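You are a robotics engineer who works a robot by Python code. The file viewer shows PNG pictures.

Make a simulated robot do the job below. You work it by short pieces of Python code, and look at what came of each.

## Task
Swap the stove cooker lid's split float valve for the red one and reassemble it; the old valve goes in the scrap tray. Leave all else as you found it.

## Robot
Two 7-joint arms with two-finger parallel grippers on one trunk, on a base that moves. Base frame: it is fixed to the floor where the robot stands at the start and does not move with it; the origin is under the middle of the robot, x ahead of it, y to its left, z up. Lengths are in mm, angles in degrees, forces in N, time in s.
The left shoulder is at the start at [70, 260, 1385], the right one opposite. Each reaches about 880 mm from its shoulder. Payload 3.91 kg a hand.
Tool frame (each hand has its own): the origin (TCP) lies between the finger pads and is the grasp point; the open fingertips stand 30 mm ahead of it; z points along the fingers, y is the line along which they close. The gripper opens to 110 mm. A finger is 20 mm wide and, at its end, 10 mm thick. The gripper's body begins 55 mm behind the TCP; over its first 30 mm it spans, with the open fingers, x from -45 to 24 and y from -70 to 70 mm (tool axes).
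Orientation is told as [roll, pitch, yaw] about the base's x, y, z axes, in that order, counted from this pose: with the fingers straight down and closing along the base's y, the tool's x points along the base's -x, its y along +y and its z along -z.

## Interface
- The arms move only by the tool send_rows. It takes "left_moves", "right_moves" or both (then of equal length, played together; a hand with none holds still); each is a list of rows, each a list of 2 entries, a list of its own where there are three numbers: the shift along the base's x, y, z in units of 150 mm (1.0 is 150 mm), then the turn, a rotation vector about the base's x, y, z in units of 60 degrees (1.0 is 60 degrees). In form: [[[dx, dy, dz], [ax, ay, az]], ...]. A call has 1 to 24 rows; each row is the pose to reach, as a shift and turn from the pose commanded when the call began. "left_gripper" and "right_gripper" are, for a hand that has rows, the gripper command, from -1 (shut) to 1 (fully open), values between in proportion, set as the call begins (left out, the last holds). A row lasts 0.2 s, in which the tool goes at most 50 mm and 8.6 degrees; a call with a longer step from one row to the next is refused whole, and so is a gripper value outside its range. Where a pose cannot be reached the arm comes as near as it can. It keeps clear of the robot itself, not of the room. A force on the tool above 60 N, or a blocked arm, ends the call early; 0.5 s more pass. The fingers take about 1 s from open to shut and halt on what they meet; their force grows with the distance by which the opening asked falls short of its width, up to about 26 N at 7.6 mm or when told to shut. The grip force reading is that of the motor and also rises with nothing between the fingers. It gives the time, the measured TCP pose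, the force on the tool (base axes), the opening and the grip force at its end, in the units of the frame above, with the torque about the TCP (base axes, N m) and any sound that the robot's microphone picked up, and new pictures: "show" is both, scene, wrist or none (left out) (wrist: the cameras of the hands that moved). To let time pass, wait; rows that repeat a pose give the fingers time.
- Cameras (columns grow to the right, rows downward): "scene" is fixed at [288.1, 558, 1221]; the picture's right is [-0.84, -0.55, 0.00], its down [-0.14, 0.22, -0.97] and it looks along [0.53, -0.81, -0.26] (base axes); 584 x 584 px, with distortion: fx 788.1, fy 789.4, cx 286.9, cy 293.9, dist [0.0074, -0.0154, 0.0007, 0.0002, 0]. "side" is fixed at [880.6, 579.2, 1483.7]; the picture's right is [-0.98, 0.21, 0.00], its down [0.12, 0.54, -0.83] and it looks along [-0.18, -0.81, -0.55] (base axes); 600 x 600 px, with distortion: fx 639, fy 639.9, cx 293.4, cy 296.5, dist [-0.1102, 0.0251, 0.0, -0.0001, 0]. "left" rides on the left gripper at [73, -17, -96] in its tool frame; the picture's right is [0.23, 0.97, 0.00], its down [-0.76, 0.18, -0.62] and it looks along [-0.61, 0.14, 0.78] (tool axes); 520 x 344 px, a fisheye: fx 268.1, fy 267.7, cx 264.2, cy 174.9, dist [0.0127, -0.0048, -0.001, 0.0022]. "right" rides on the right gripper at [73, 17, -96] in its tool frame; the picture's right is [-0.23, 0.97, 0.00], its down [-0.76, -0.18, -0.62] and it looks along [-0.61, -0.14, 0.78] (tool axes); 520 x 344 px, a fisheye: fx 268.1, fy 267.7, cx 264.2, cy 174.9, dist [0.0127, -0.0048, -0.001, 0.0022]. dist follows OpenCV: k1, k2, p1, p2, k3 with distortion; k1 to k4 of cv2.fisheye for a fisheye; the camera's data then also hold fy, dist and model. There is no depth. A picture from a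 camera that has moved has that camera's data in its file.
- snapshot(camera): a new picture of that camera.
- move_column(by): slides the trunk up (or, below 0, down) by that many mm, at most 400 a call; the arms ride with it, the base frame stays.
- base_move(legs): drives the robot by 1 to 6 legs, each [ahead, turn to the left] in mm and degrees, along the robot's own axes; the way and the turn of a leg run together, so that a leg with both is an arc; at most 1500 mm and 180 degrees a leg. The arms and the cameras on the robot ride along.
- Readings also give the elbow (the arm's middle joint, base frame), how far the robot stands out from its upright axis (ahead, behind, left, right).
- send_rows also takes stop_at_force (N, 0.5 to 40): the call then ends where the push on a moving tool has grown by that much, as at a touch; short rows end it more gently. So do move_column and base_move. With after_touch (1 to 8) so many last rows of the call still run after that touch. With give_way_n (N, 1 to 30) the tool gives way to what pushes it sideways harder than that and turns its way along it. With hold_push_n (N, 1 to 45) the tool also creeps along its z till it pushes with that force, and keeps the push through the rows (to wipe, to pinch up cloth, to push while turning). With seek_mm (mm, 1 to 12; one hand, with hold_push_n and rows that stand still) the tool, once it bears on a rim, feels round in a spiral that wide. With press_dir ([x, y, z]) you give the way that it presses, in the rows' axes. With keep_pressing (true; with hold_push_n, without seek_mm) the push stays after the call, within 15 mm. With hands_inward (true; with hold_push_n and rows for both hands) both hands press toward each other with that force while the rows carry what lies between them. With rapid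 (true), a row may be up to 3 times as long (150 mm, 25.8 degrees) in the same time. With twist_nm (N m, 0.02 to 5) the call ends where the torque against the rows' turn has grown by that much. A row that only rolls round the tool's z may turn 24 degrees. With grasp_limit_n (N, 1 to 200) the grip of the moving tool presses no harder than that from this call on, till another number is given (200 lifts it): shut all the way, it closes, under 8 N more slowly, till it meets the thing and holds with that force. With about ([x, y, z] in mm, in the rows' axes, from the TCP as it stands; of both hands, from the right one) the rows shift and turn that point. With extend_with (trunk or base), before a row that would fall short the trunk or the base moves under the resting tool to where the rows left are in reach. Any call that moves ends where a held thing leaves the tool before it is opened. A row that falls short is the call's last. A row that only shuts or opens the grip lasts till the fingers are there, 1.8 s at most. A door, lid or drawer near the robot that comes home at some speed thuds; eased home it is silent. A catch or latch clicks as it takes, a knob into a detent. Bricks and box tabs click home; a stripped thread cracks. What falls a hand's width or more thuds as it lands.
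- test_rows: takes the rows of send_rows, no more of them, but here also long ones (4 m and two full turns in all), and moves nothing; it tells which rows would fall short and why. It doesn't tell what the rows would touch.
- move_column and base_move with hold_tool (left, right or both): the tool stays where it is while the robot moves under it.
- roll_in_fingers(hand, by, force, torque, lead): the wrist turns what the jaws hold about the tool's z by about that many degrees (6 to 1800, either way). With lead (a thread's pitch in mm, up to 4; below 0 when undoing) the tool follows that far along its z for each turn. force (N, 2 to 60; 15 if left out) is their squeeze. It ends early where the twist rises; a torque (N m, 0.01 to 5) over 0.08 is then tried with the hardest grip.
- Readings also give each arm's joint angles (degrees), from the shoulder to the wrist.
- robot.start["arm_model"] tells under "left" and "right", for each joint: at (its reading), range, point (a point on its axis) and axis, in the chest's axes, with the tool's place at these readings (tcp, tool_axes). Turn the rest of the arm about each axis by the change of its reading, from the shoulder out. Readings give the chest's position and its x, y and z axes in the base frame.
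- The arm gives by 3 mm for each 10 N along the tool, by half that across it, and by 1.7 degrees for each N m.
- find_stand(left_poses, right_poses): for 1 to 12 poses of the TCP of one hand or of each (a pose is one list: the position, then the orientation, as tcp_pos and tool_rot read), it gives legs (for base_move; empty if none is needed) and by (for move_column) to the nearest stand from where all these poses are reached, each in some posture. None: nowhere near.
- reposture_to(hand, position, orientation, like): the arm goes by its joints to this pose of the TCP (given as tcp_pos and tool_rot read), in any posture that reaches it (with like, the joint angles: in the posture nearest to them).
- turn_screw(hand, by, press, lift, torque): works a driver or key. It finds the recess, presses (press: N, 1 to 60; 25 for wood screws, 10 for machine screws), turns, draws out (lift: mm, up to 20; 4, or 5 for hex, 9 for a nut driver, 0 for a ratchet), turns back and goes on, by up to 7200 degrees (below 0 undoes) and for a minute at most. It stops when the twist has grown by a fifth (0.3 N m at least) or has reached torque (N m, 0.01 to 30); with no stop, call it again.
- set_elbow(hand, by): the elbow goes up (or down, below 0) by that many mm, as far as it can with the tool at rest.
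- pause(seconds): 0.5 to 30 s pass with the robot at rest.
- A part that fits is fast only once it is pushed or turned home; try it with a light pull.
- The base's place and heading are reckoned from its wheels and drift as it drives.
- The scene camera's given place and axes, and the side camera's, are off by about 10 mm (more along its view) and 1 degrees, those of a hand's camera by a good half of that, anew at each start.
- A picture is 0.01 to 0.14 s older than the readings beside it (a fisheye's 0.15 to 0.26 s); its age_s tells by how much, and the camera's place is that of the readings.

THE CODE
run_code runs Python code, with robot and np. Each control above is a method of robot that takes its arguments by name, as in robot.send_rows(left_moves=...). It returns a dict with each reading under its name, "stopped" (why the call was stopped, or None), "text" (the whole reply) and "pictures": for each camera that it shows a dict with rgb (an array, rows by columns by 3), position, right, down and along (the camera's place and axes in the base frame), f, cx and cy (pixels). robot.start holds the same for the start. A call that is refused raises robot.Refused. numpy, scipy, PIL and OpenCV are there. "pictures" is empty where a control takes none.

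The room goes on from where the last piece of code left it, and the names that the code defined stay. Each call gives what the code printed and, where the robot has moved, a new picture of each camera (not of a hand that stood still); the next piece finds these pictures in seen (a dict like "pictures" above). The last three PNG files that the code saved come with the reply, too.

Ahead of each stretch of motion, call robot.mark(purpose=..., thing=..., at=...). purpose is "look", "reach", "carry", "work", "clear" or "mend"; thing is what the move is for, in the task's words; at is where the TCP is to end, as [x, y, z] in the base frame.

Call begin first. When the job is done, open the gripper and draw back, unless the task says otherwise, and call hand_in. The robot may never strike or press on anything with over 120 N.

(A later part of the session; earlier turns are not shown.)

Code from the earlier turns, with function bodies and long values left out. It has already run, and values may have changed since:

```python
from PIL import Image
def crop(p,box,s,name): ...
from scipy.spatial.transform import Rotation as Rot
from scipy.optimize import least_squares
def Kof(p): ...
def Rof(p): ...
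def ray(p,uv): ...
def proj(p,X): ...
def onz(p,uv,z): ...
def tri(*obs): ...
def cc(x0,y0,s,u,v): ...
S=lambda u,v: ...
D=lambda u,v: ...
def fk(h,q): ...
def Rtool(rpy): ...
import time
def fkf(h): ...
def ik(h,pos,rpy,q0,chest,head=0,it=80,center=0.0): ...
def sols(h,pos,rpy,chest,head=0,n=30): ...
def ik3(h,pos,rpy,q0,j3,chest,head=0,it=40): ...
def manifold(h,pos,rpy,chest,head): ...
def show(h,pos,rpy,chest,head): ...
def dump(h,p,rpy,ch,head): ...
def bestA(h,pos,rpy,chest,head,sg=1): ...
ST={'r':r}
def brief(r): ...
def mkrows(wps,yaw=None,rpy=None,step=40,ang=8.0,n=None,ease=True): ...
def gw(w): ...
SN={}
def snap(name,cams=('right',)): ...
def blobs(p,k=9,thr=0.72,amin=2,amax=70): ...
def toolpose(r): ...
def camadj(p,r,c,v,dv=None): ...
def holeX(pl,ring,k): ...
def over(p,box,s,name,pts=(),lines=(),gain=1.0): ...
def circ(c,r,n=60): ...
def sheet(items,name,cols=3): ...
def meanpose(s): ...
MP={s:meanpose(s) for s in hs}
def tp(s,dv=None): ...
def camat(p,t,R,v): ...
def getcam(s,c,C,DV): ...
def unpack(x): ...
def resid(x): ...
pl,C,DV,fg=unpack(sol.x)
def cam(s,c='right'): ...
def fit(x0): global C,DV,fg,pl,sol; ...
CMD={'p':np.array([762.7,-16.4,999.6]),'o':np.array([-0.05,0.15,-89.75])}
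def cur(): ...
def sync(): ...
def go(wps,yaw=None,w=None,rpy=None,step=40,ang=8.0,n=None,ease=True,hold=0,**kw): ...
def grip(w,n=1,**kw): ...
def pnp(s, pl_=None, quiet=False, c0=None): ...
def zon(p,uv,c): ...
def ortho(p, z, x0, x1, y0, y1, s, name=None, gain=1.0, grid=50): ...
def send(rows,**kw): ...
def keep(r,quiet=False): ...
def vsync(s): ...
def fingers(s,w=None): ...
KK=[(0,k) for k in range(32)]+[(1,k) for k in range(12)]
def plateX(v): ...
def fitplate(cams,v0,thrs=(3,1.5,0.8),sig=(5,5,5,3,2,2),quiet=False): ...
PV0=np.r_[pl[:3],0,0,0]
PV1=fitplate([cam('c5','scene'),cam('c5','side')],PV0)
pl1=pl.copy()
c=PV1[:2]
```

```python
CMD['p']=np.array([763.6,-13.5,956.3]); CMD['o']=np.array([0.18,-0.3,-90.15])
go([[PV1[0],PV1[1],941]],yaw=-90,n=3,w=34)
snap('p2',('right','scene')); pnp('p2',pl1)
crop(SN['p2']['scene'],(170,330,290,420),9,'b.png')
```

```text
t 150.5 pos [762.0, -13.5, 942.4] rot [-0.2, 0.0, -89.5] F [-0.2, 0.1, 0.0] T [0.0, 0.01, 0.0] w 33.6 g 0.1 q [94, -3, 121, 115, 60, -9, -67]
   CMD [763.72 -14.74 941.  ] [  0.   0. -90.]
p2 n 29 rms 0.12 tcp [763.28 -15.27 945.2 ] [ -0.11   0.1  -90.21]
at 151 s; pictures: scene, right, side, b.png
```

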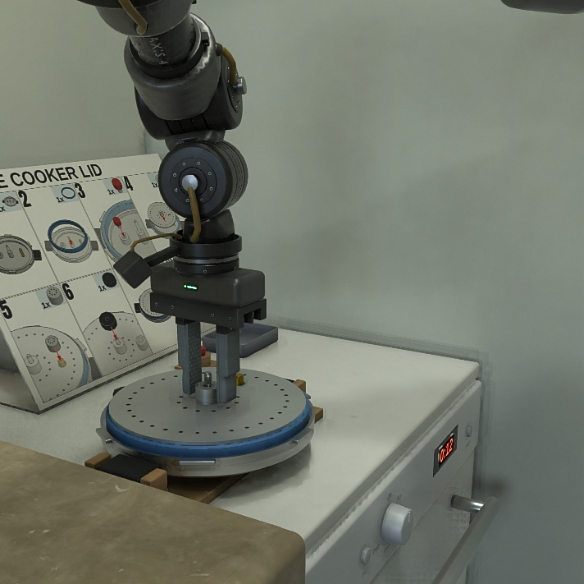

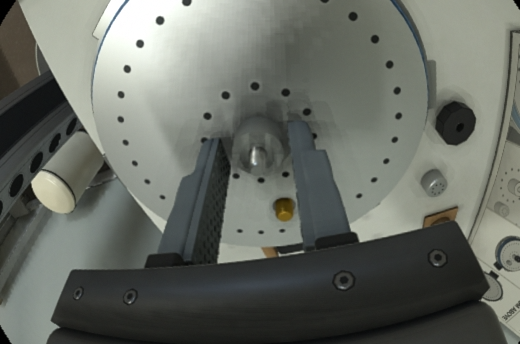

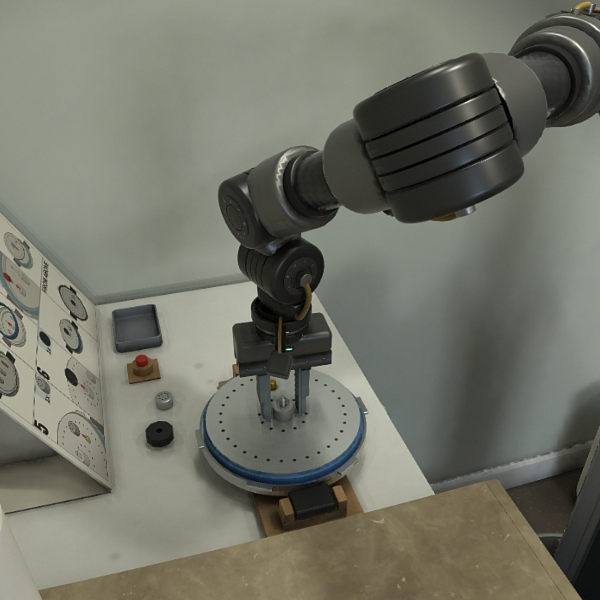

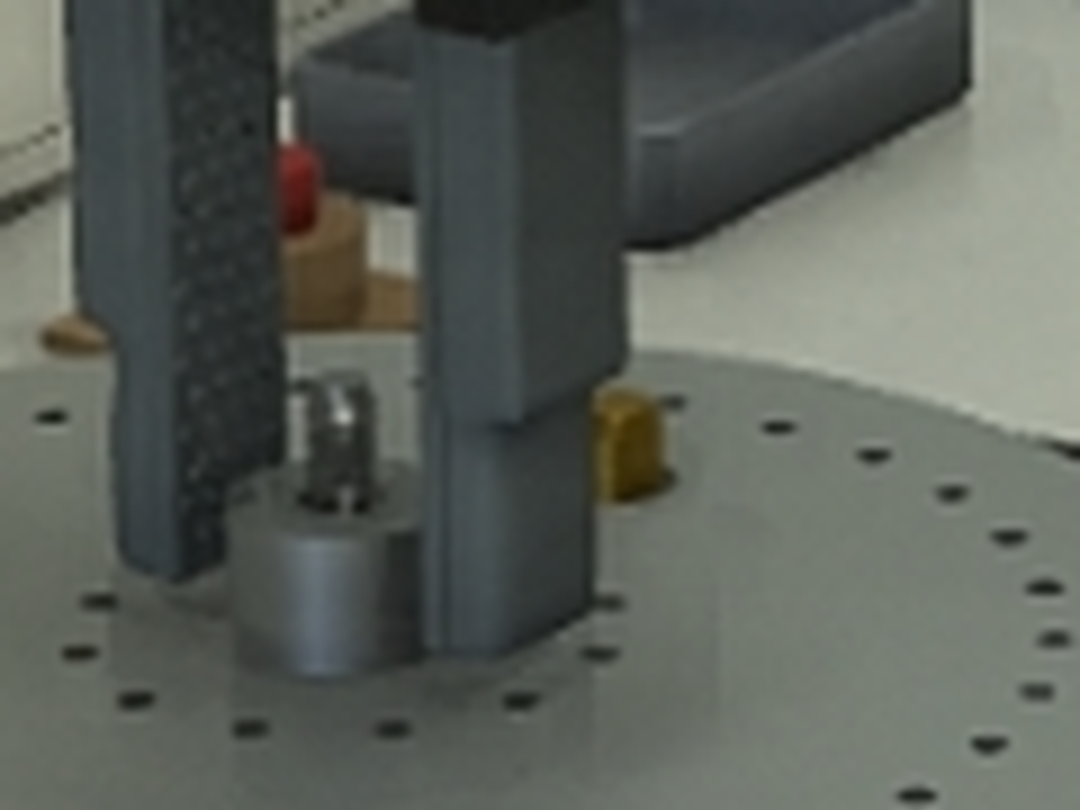

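```python
def snap(name,cams=('right',),wait=0.35):
    time.sleep(wait); SN[name]={'r':ST['r']}; MP.pop(name,None); DV.pop(name,None)
    for c in sorted(cams,reverse=True):
        s=robot.snapshot(camera=c); SN[name][c]=s['pictures'][c]
        if c=='right': SN[name]['r']=s
    return SN[name]
snap('p3',('right','scene','side')); pnp('p3',pl1); print(SN['p3']['r']['t'],SN['p3']['r']['right_tcp_pos'],SN['p3']['r']['right_tool_rot'])
over(cam('p3','scene'),(170,330,290,420),9,'b.png',lines=fingers('p3'))
```

```text
Traceback (most recent call last):
  File "code21", line 11, in pnp
    uv=proj(camat(p,*tp(s,dv),C['right']),X); dd=np.linalg.norm(uv[:,None]-b[None],axis=2); j=dd.argmin(1); m=dd.min(1)<thr
                     ~~^^^^^^
  File "code18", line 32, in tp
    if s not in MP: MP[s]=meanpose(s)
                          ~~~~~~~~^^^
  File "code18", line 28, in meanpose
    t,R=toolpose(SN[s]['r']); p=SN[s]['right']; Rt=Rof(p).T@Mn; t2=p['position']-Rt@mount0
        ~~~~~~~~^^^^^^^^^^^^
  File "code16", line 2, in toolpose
    def toolpose(r): return np.array(r['right_tcp_pos'],float),Rtool(r['right_tool_rot'])
                                     ~^^^^^^^^^^^^^^^^^
KeyError: 'right_tcp_pos'
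at 151 s; pictures: none, as the robot has not moved
```

```python
def snap(name,cams=('right',),wait=0.35):
    time.sleep(wait); SN[name]={'r':ST['r']}; MP.pop(name,None); DV.pop(name,None)
    for c in sorted(cams,reverse=True):
        s=robot.snapshot(camera=c); SN[name][c]=s['pictures'][c]
    return SN[name]
snap('p3',('right','scene','side'),0); pnp('p3',pl1); print(MP['p3'][0])
over(cam('p3','scene'),(170,330,290,420),9,'b.png',lines=fingers('p3'))
```

```text
p3 n 29 rms 0.12 tcp [763.28 -15.27 945.2 ] [ -0.11   0.1  -90.21]
[762.334 -14.51  943.396]
at 151 s; pictures: b.png
```

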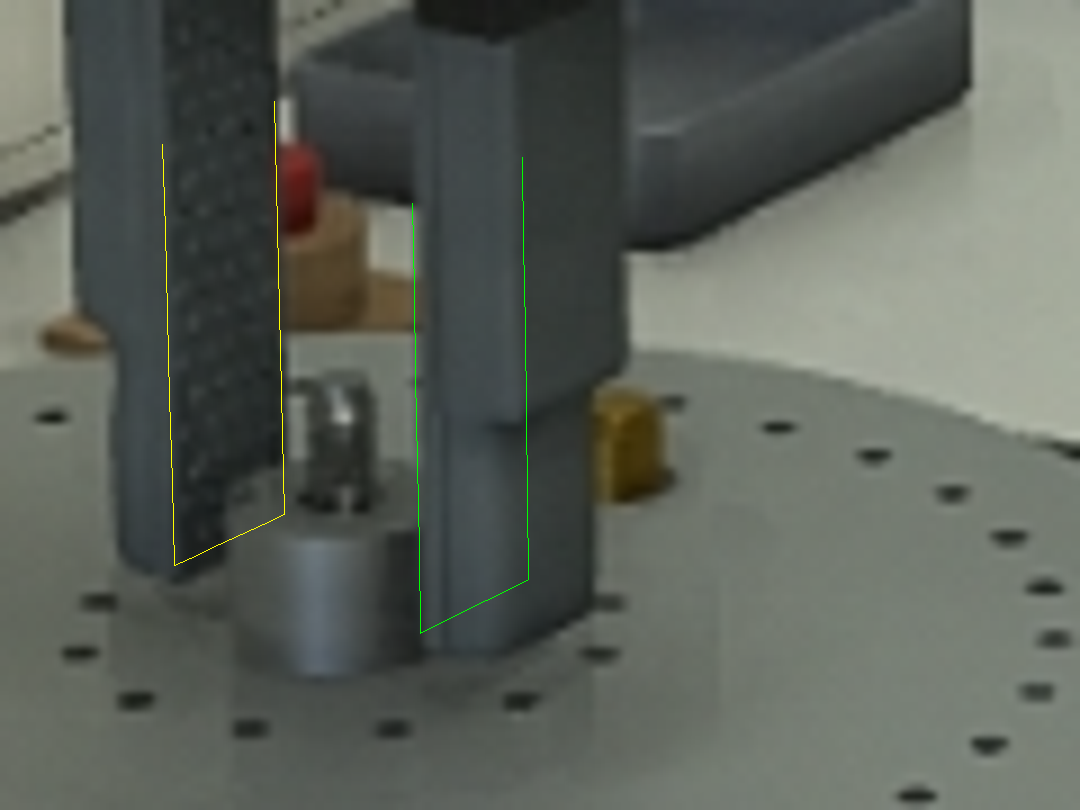

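```python
CMD['p']=np.array([763.5,-15.25,942.5]); CMD['o']=np.array([-0.1,0.05,-90.1])
robot.mark(purpose='reach',thing='cover plate',at=[763.7,-14.7,941])
go([[PV1[0],PV1[1],941]],yaw=-90,n=1,w=0,hold=4)
snap('p4',('right','scene','side'),0); pnp('p4',pl1)
print(fitplate([cam('p4','scene'),cam('p4','side')],PV1))
PLATEGRIP=CMD['p'].copy()
```

```text
t 151.6 pos [763.8, -14.9, 941.2] rot [-0.2, 0.0, -89.5] F [-1.0, -0.5, 0.2] T [-0.05, 0.04, 0.0] w 24.7 g 26.2 q [94, -3, 121, 115, 60, -9, -66]
   | left_mean force: [-0.14, 0.16, 0.01]
   | right_mean force: [-0.81, -0.48, 0.72]
   CMD [763.72 -14.74 941.  ] [  0.   0. -90.]
p4 n 30 rms 0.1 tcp [763.71 -15.76 941.3 ] [ -0.16   0.09 -89.62]
plate [763.82 -14.44 908.6   -0.19  -0.01   0.02] n [35, 34] rms 0.12
[763.816 -14.436 908.601  -0.189  -0.008   0.024]
at 152 s; pictures: scene, right, side
```

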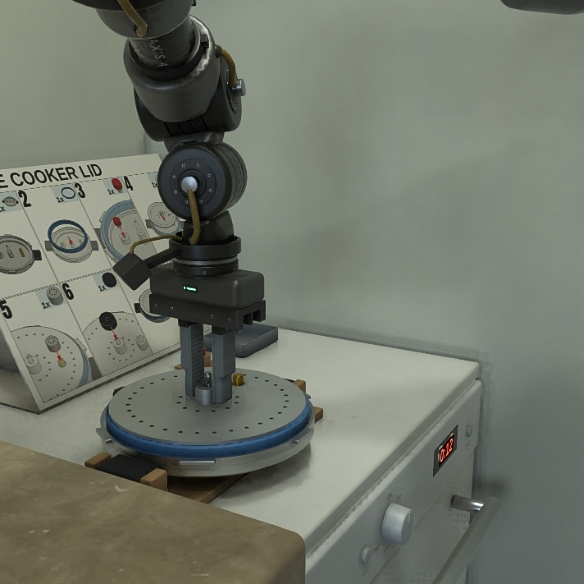

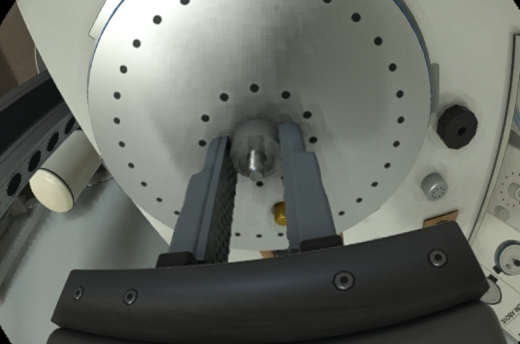

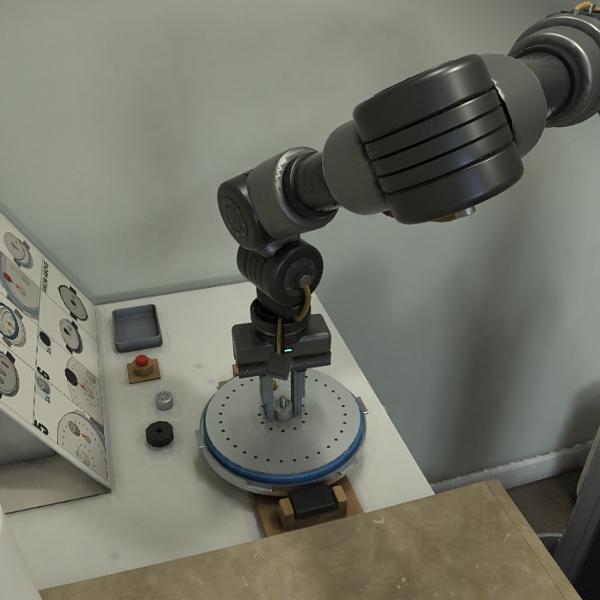

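```python
robot.mark(purpose='carry',thing='cover plate',at=[763.7,-14.7,991])
go([[PV1[0],PV1[1],991]],n=10,ease=False,stop_at_force=10)
snap('p5',('right','scene','side'),0)
print(fitplate([cam('p5','scene'),cam('p5','side')],PV1+[0,0,50,0,0,0]))
crop(SN['p5']['scene'],(80,300,340,500),4,'a.png')
```

```text
t 154.1 pos [762.6, -13.1, 992.3] rot [-0.2, 0.0, -89.5] F [0.3, -0.9, -2.8] T [0.02, -0.03, 0.01] w 24.7 g 26.0 q [100, -4, 117, 120, 63, -4, -70]
   CMD [763.72 -14.74 991.  ] [  0.   0. -90.]
plate [762.86 -14.29 958.32  -0.21   0.02   0.  ] n [36, 33] rms 0.11
[762.863 -14.294 958.315  -0.21    0.024   0.004]
at 154 s; pictures: scene, right, side, a.png
```

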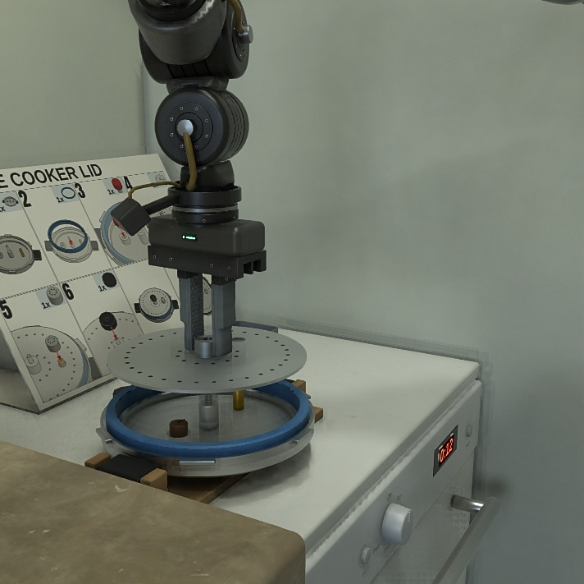

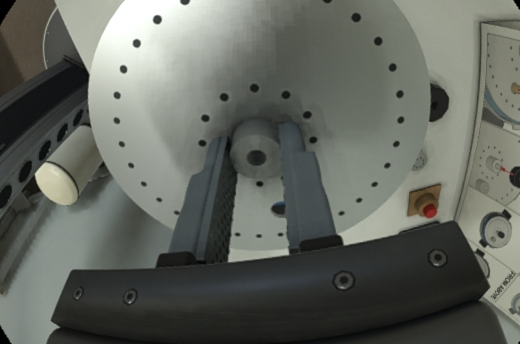

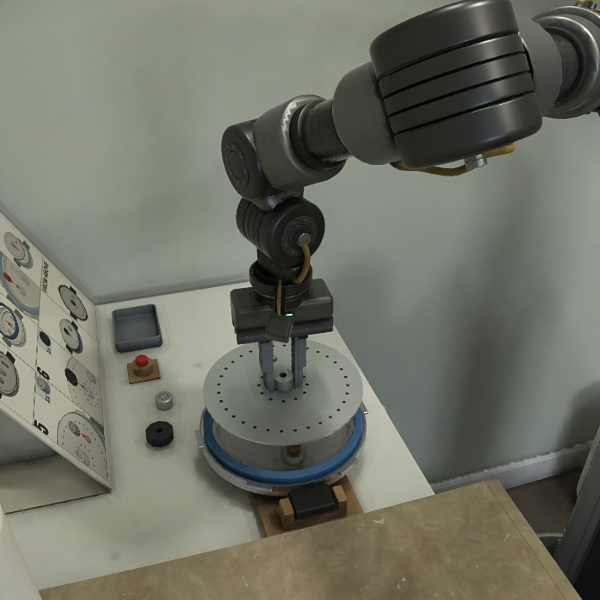

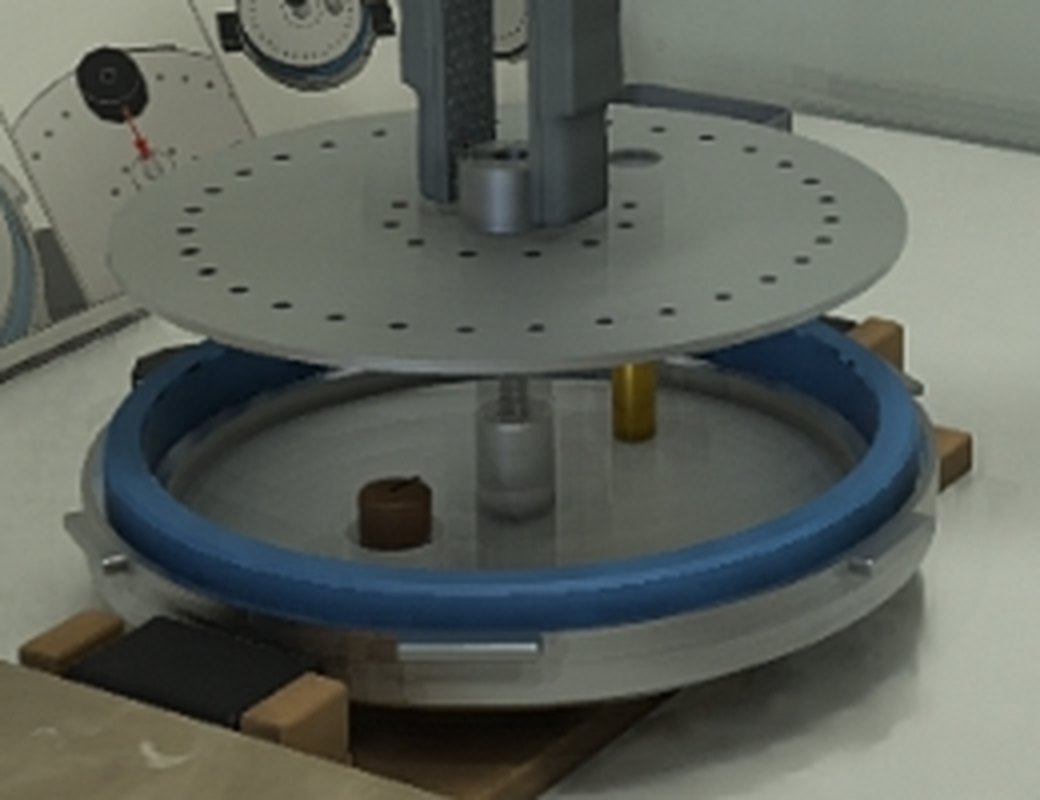

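```python
robot.mark(purpose='carry',thing='cover plate',at=[780,-305,884])
rows=mkrows([[768,-120,992],[776,-250,975],[780,-305,935],[780,-305,891]],step=30)
tr=robot.test_rows(right_moves=rows)['text']; print(tr)
print((np.array([r[0] for r in rows])*150+CMD['p']).round().tolist())
if 'every row is in reach' in tr:
    send(rows)
    go([[780,-305,879]],n=6,ease=False,stop_at_force=4)
    snap('p6',('right','scene','side'),0)
    PLATEPARK=CMD['p'].copy()
    PVP=fitplate([cam('p6','scene'),cam('p6','side')],[780,-305,852,0,0,0],thrs=(4,2,1))
```

```text
every row is in reach
[[764.0, -28.0, 991.0], [765.0, -44.0, 992.0], [765.0, -64.0, 992.0], [766.0, -86.0, 992.0], [768.0, -110.0, 992.0], [769.0, -135.0, 992.0], [770.0, -163.0, 990.0], [772.0, -190.0, 987.0], [774.0, -217.0, 982.0], [775.0, -242.0, 977.0], [777.0, -267.0, 969.0], [779.0, -292.0, 955.0], [780.0, -304.0, 939.0], [780.0, -305.0, 922.0], [780.0, -305.0, 906.0], [780.0, -305.0, 891.0]]
t 157.9 pos [779.3, -304.4, 889.9] rot [-0.2, 0.0, -89.5] F [0.0, 0.1, -2.0] T [0.02, -0.01, 0.02] w 24.7 g 25.7 q [81, 41, 124, 91, 61, -7, -90]
   CMD [ 780. -305.  891.] [  0.   0. -90.]
t 159.4 pos [779.6, -304.9, 886.2] rot [-0.2, 0.0, -89.5] F [1.1, -0.5, -2.7] T [-0.01, 0.0, -0.02] w 24.7 g 25.7 q [81, 41, 125, 91, 61, -7, -90]
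   | stopped in row 5 (right hand): the force on the tool changed by as much as was asked; the commanded pose now lies on the row's line, as far along as the tool got
   CMD [ 780.  -305.   886.2] [  0.   0. -90.]
plate [ 780.01 -306.68  852.05   -0.96    0.04    0.01] n [32, 36] rms 0.18
at 159 s; pictures: scene, right, side
```

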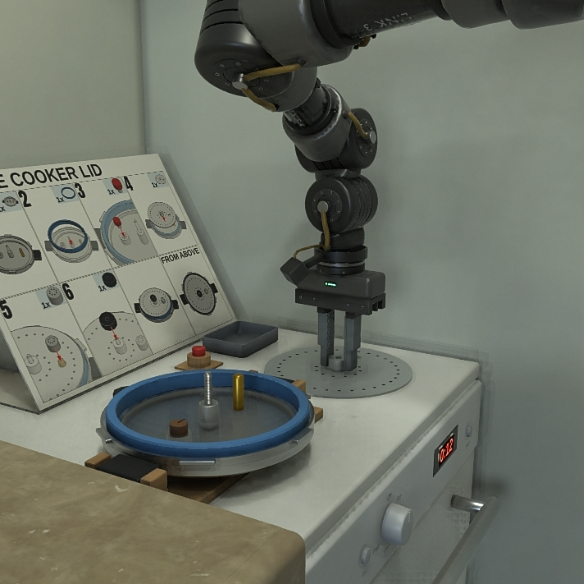

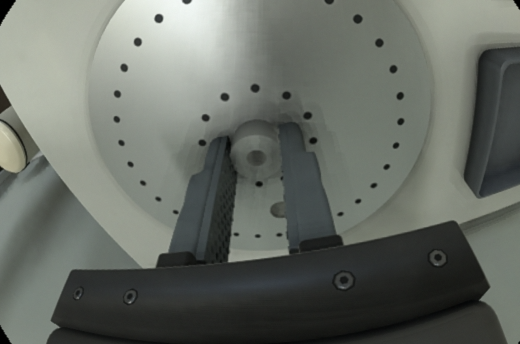

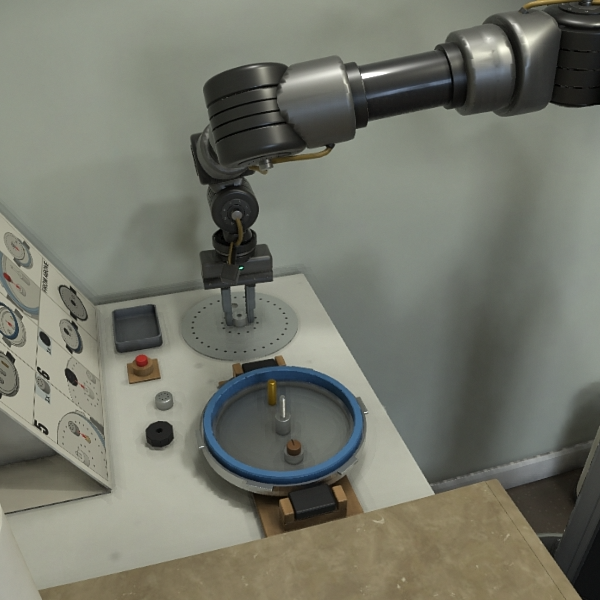

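```python
sheet([(SN['p6']['scene'],(160,405,200,445),14,1.5),(SN['p6']['side'],(274,432,314,472),14,1.5),(SN['p6']['scene'],(178,335,218,375),14,1.3),(SN['p6']['side'],(122,347,162,387),14,1.3)],'a.png',2)
sheet([(SN['p6']['scene'],(190,365,255,435),9,1.4),(SN['p6']['side'],(250,372,315,442),9,1.4)],'b.png',2)
```

```text
at 159 s; pictures: a.png, b.png
```

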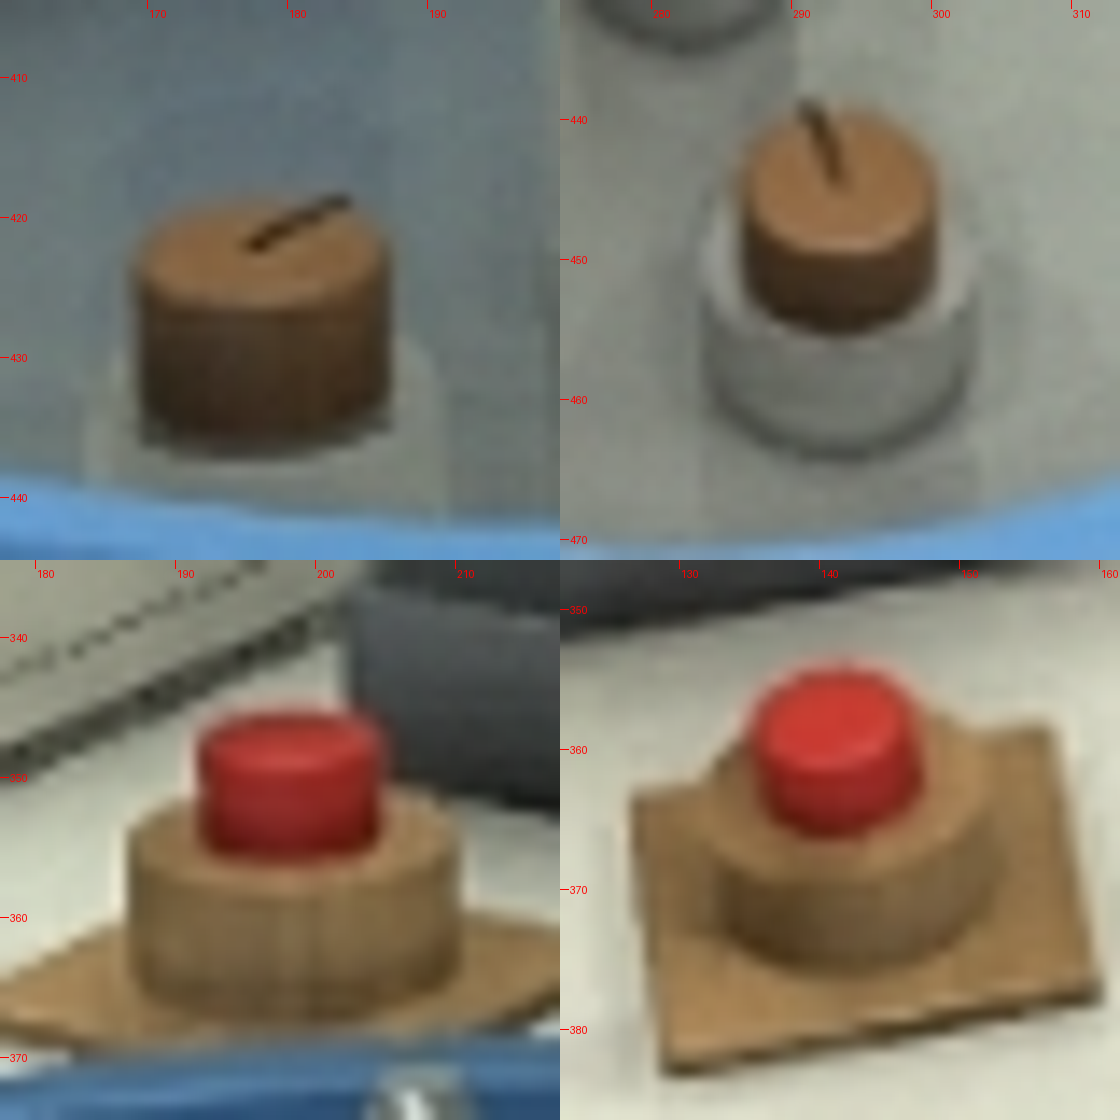

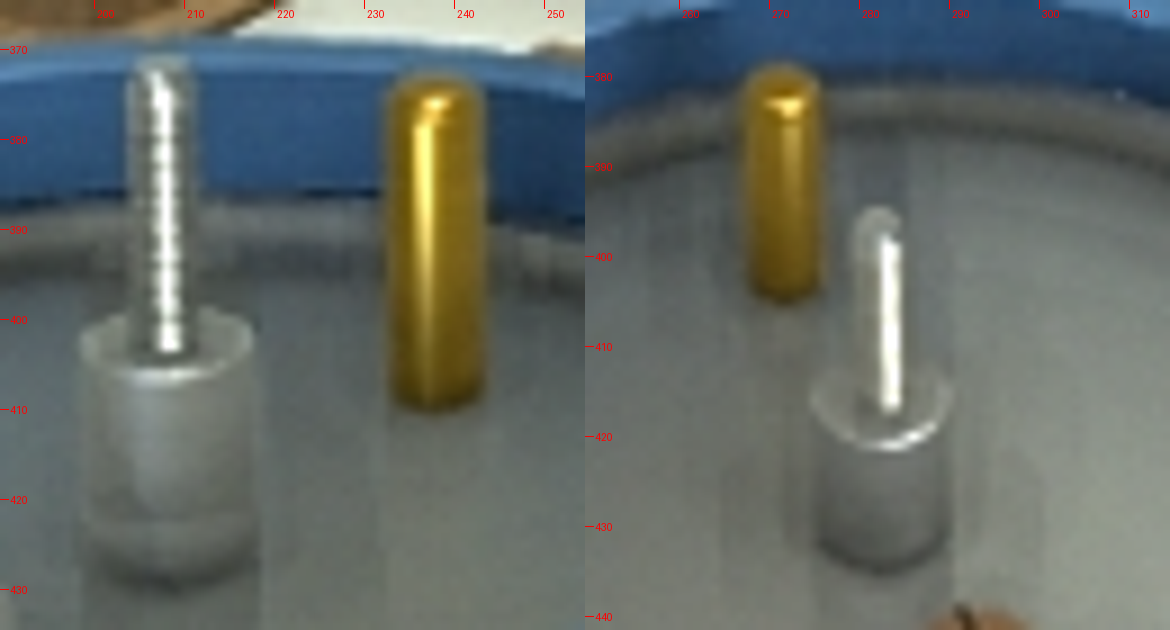

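```python
sc,sd_=cam('p6','scene'),cam('p6','side')
OV,e=tri((sc,(178.1,422.4)),(sd_,(293.4,444.3))); print('old top',OV,e)
RV,e=tri((sc,(198.2,347.4)),(sd_,(141.0,357.7))); print('red top',RV,e)
print('stud top',tri((sc,(207.3,372.2)),(sd_,(281.9,396.5))),'pipe top',tri((sc,(238.0,375.3)),(sd_,(271.3,381.7))))
Lo=[circ(OV,9),circ(OV-[0,0,11],9),circ(OV-[0,0,11],12.5),circ(OV-[0,0,24],12.5)]
Lr=[circ(RV,9),circ(RV-[0,0,10],9),circ(RV-[0,0,10],17),circ(RV-[0,0,25],17)]
ims=[over(sc,(160,405,200,445),14,None,lines=Lo,gain=1.5),over(sd_,(274,432,314,472),14,None,lines=Lo,gain=1.5),over(sc,(178,335,218,375),14,None,lines=Lr,gain=1.3),over(sd_,(122,347,162,387),14,None,lines=Lr,gain=1.3)]
def tile(ims,name,cols=2):
    w=max(i.width for i in ims);h=max(i.height for i in ims); o=Image.new('RGB',(w*cols,h*((len(ims)+cols-1)//cols)))
    for i,im in enumerate(ims): o.paste(im,((i%cols)*w,(i//cols)*h))
    o.save(name)
tile(ims,'a.png')
```

```text
old top [760.1  35.3 902.3] [0.1, 0.1]
red top [ 944.5 -212.8  876.2] [0.1, 0.1]
stud top (array([763.9, -14.8, 937.8]), [0.1, 0.1]) pipe top (array([767.6, -70.2, 916.7]), [0.1, 0.1])
at 159 s; pictures: a.png
```

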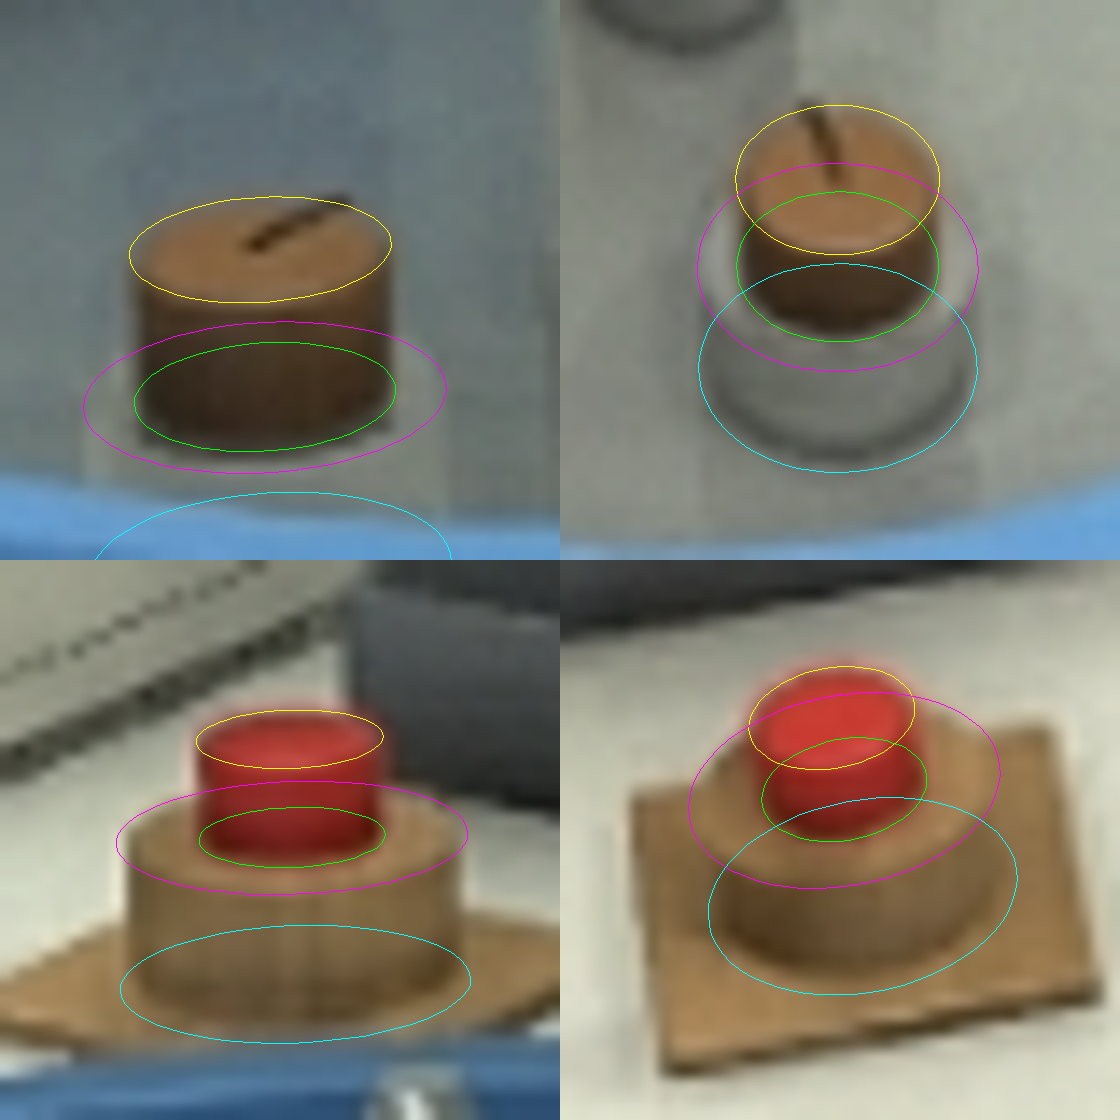

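```python
robot.mark(purpose='clear',thing='cover plate',at=[780,-305,925])
grip(36)
snap('p7',('right','scene','side'),0)
robot.mark(purpose='reach',thing='old float valve',at=[760.1,35.3,924])
go([[780,-305,920],[775,-240,970],[766,-60,990],[761,15,982],[760.1,35.3,960],[760.1,35.3,942]],step=36,hold=1)
snap('o1',('right','scene','side'),0)
PVP=fitplate([cam('o1','scene'),cam('o1','side')],PVP)
print(MP.get('o1'),tp('o1')[0])
over(cam('o1'),(190,60,330,200),7,'a.png',lines=Lo+fingers('o1'))
over(cam('o1','scene'),(140,355,240,445),9,'b.png',lines=fingers('o1'))
```

```text
t 160.2 pos [779.5, -304.8, 886.0] rot [-0.2, 0.0, -89.5] F [-0.2, 0.0, -0.3] T [-0.01, 0.0, -0.02] w 35.6 g 0.0 q [81, 41, 125, 91, 61, -7, -90]
   | left_mean force: [-0.22, -0.34, -0.37]
   | right_mean force: [0.01, 0.04, -0.66]
   CMD [ 780.  -305.   886.2] [  0.   0. -90.]
t 164.0 pos [756.3, 37.2, 939.1] rot [0.1, 0.2, -89.5] F [-0.3, -0.6, -0.4] T [0.02, 0.01, 0.01] w 35.6 g 0.0 q [92, -10, 124, 112, 58, -10, -56]
   CMD [760.1  35.3 942. ] [  0.   0. -90.]
plate [ 779.59 -306.42  852.04   -1.01    0.02    0.01] n [32, 24] rms 0.1
None [756.583  37.661 939.529]
at 164 s; pictures: scene, right, side, a.png, b.png
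```

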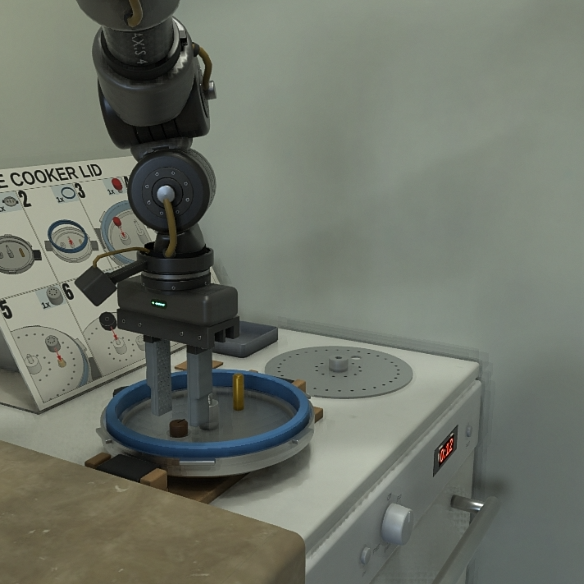

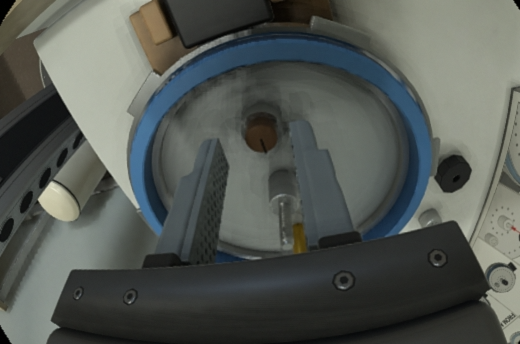

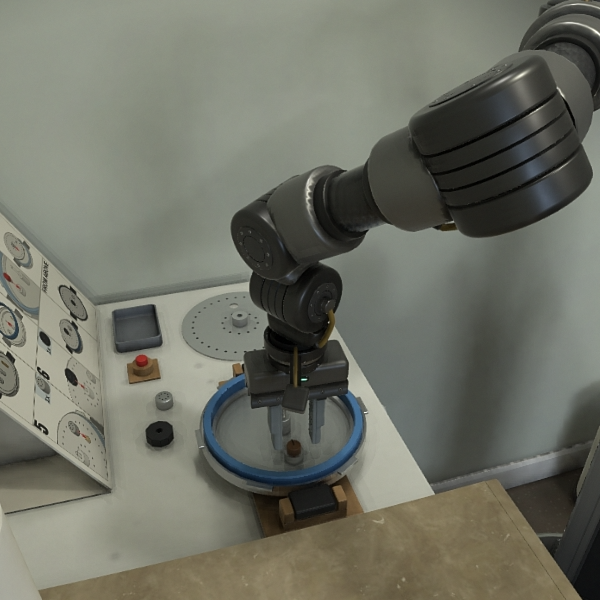

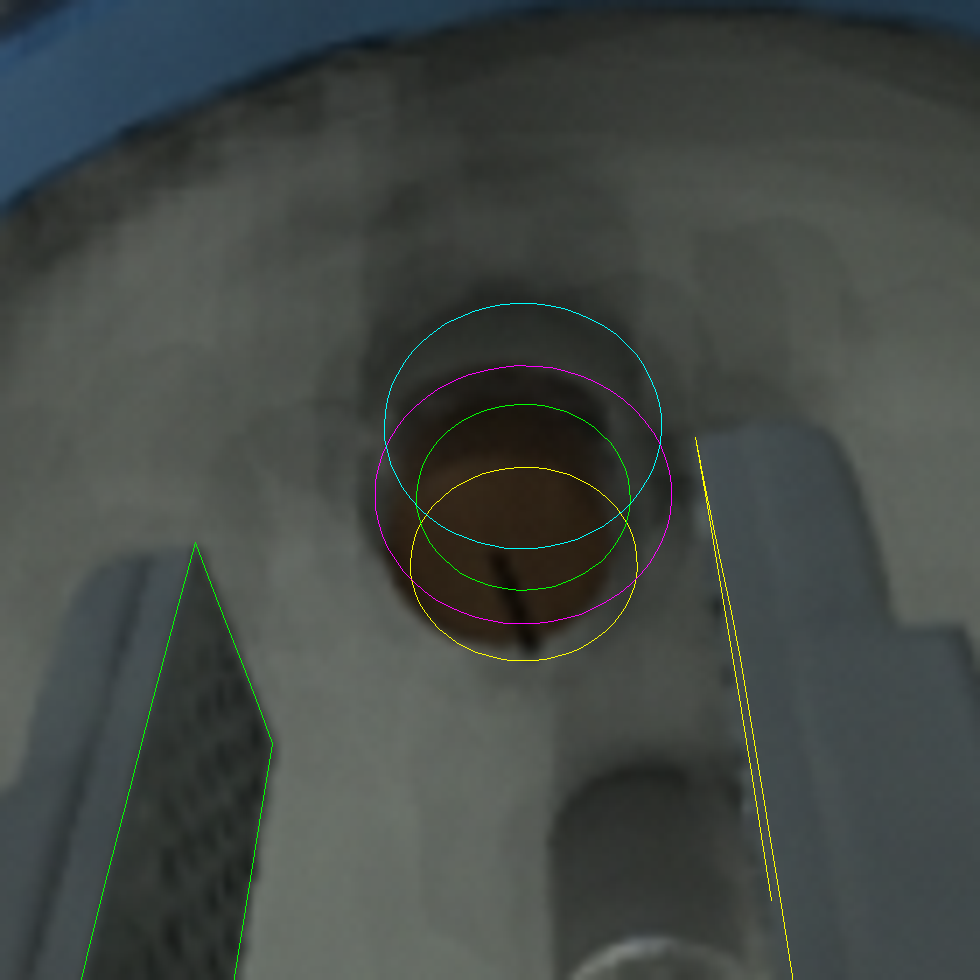

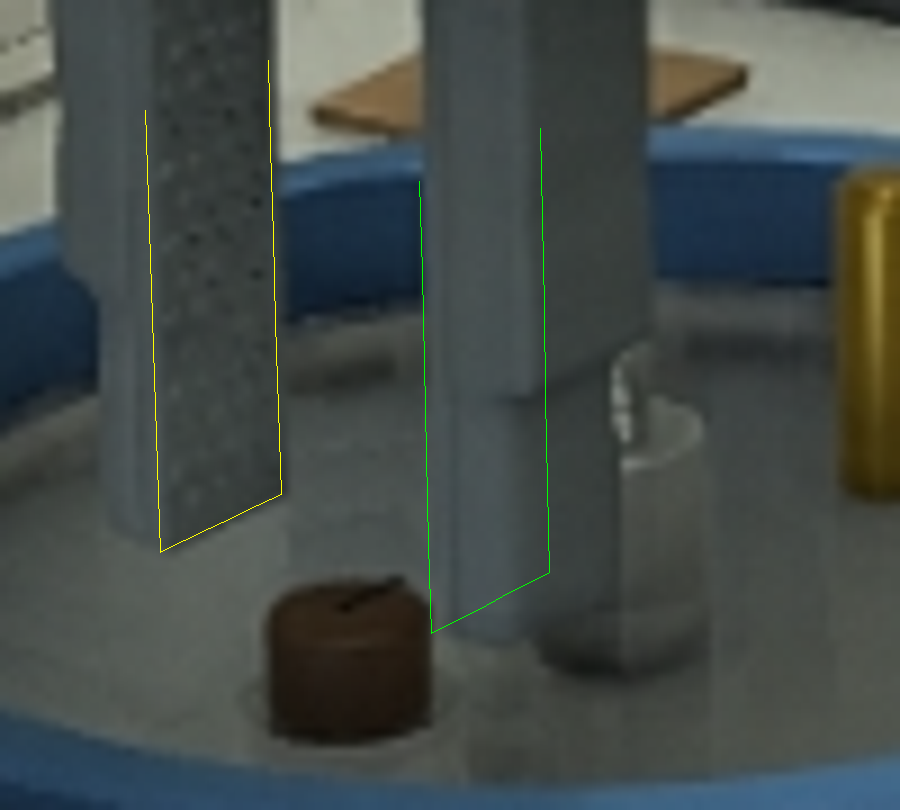

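```python
go([[760.1,35.6,924]],n=5,w=30,hold=1)
snap('o2',('right','scene','side'),0)
print(tp('o2')[0])
over(cam('o2'),(190,80,330,220),7,'a.png',lines=Lo+fingers('o2'),gain=1.8)
tile([over(cam('o2','scene'),(140,375,220,445),7,None,lines=fingers('o2'),gain=1.4),over(cam('o2','side'),(255,405,335,475),7,None,lines=fingers('o2'),gain=1.4)],'b.png')
```

```text
t 165.3 pos [757.5, 38.3, 923.6] rot [0.1, 0.2, -89.5] F [-0.5, 0.3, -0.3] T [0.0, 0.03, 0.0] w 29.8 g 0.1 q [90, -10, 124, 110, 57, -11, -55]
   CMD [760.1  35.6 924. ] [  0.   0. -90.]
[757.822  38.059 923.641]
at 165 s; pictures: scene, right, side, a.png, b.png
```

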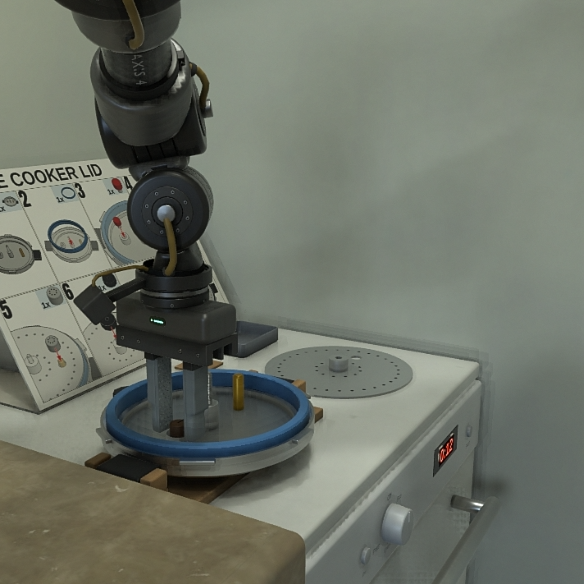

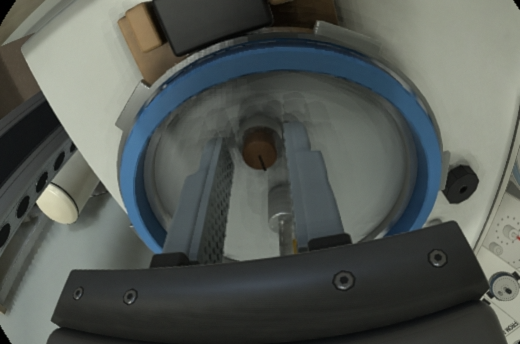

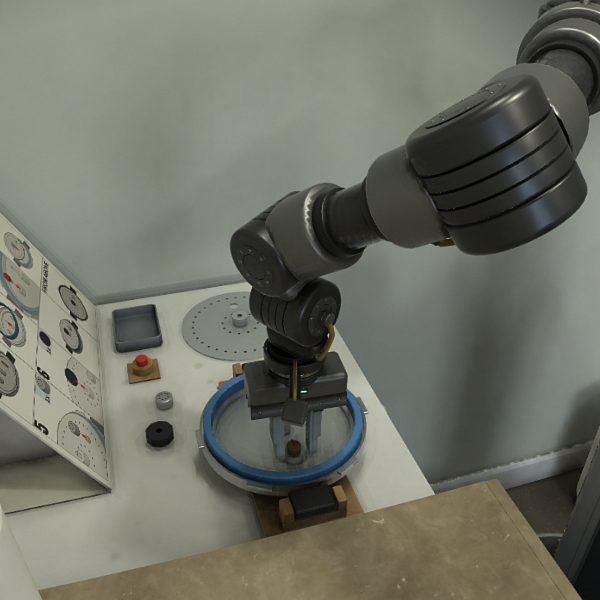

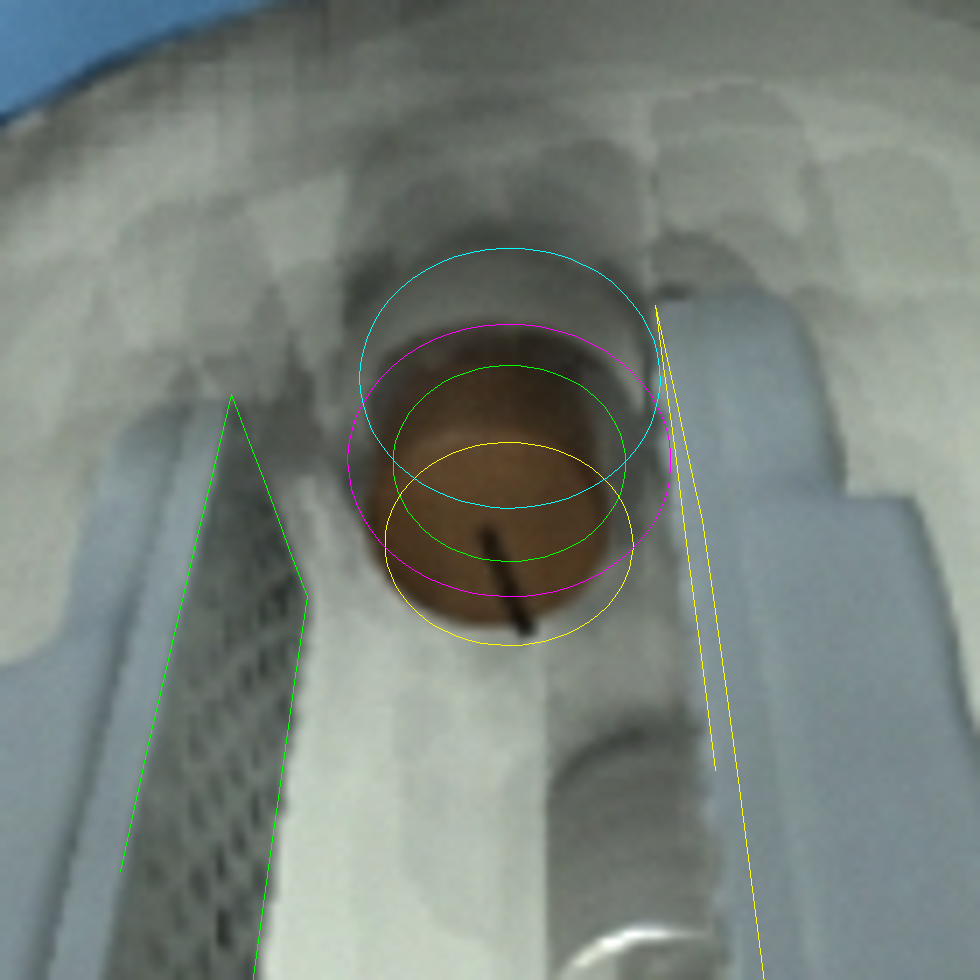

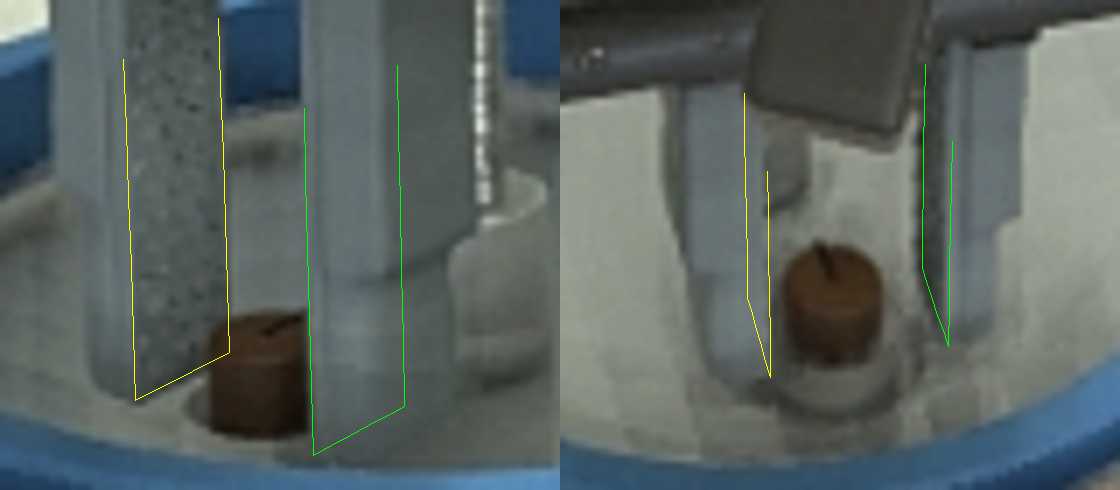

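```python
def intool(s,uv,dz):
    # point seen at uv that lies dz ahead of the TCP, in tool axes
    p=camat(SN[s]['right'],np.zeros(3),np.eye(3),C['right']); d=ray(p,uv); return p['position']+d*(dz-p['position'][2])/d[2]
def tcam(s): return camat(SN[s]['right'],np.zeros(3),np.eye(3),C['right'])
def headfit(s,kind,dz0,r=9.0,h=10.0,fixz=True):
    p=tcam(s); a=p['rgb'].astype(float); R_,G_,B_=a[...,0],a[...,1],a[...,2]
    sc_=(R_-B_)/(R_+G_+B_+10) if kind=='old' else (R_-G_)/(R_+G_+B_+10)
    return sc_
Xt=intool('o2',cc(190,80,7,487,529),21.5); print(Xt)
over(tcam('o2'),(230,115,290,180),14,'a.png',lines=[circ(Xt,8.8),circ(Xt+[0,0,10],8.8),circ(Xt+[0,0,10.3],12.3)],gain=2.2)
```

```text
[-0.977  1.044 21.5  ]
at 165 s; pictures: a.png
```

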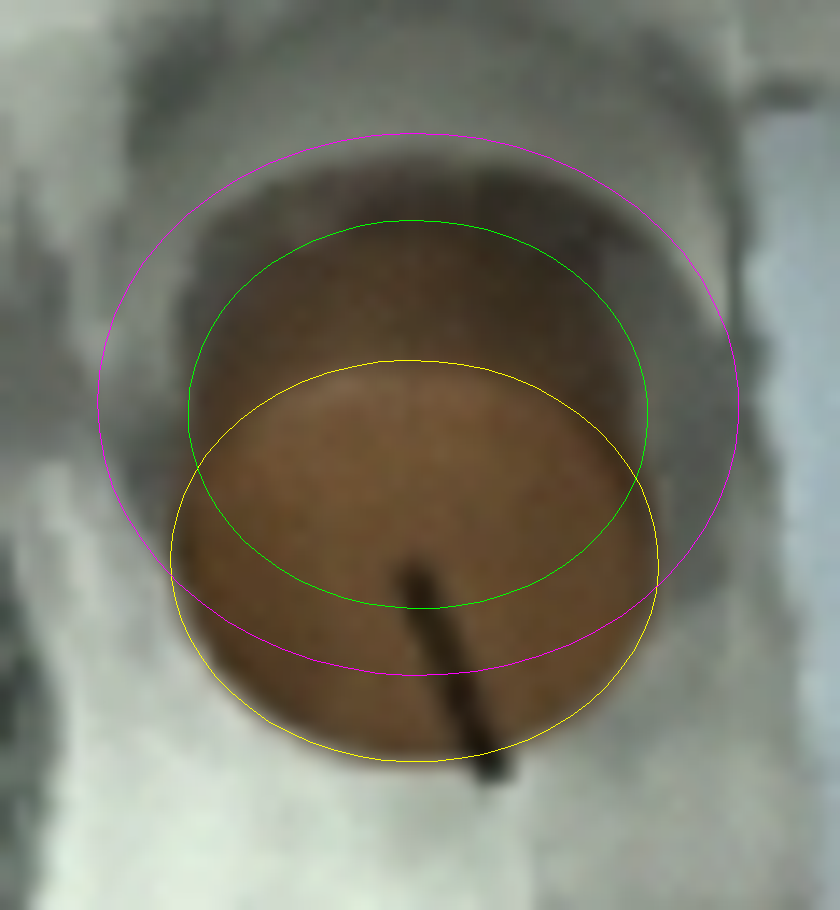

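```python
CMD['p']=np.array([759.1,36.3,923.8])
go([[760.1,35.3,923.6]],n=1)
grip(0)
snap('o3',('right','scene','side'),0)
robot.mark(purpose='work',thing='old float valve (pull out)',at=[760.1,35.3,950])
go([[760.1,35.3,950]],n=10,ease=False,stop_at_force=12)
snap('o4',('right','scene','side'),0)
tile([over(tcam(s),(220,95,300,185),7,None,gain=2) for s in ('o3','o4')],'a.png')
tile([over(cam('o4','scene'),(140,375,220,445),7,None,gain=1.5),over(cam('o4','side'),(255,405,335,475),7,None,gain=1.5)],'b.png')
```

```text
t 165.9 pos [760.3, 35.7, 921.6] rot [0.1, 0.2, -89.5] F [-0.1, -0.9, 1.5] T [0.0, 0.02, -0.03] w 29.8 g 0.1 q [90, -9, 124, 109, 57, -11, -55]
   CMD [760.1  35.3 923.6] [  0.   0. -90.]
t 166.7 pos [760.3, 35.9, 921.8] rot [0.0, 0.2, -89.2] F [-1.1, 0.5, 0.2] T [0.02, 0.04, 0.18] w 22.9 g 26.2 q [90, -9, 124, 109, 57, -11, -55]
   | left_mean force: [0.53, 0.04, -0.21]
   | right_mean force: [-0.12, -0.02, 0.17]
   CMD [760.1  35.3 923.6] [  0.   0. -90.]
t 169.1 pos [759.3, 37.2, 949.5] rot [0.1, 0.3, -89.6] F [0.8, -0.2, 0.5] T [-0.04, 0.01, -0.02] w 16.7 g 26.3 q [93, -10, 122, 112, 59, -9, -57]
   CMD [760.1  35.3 950. ] [  0.   0. -90.]
at 169 s; pictures: scene, right, side, a.png, b.png
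```

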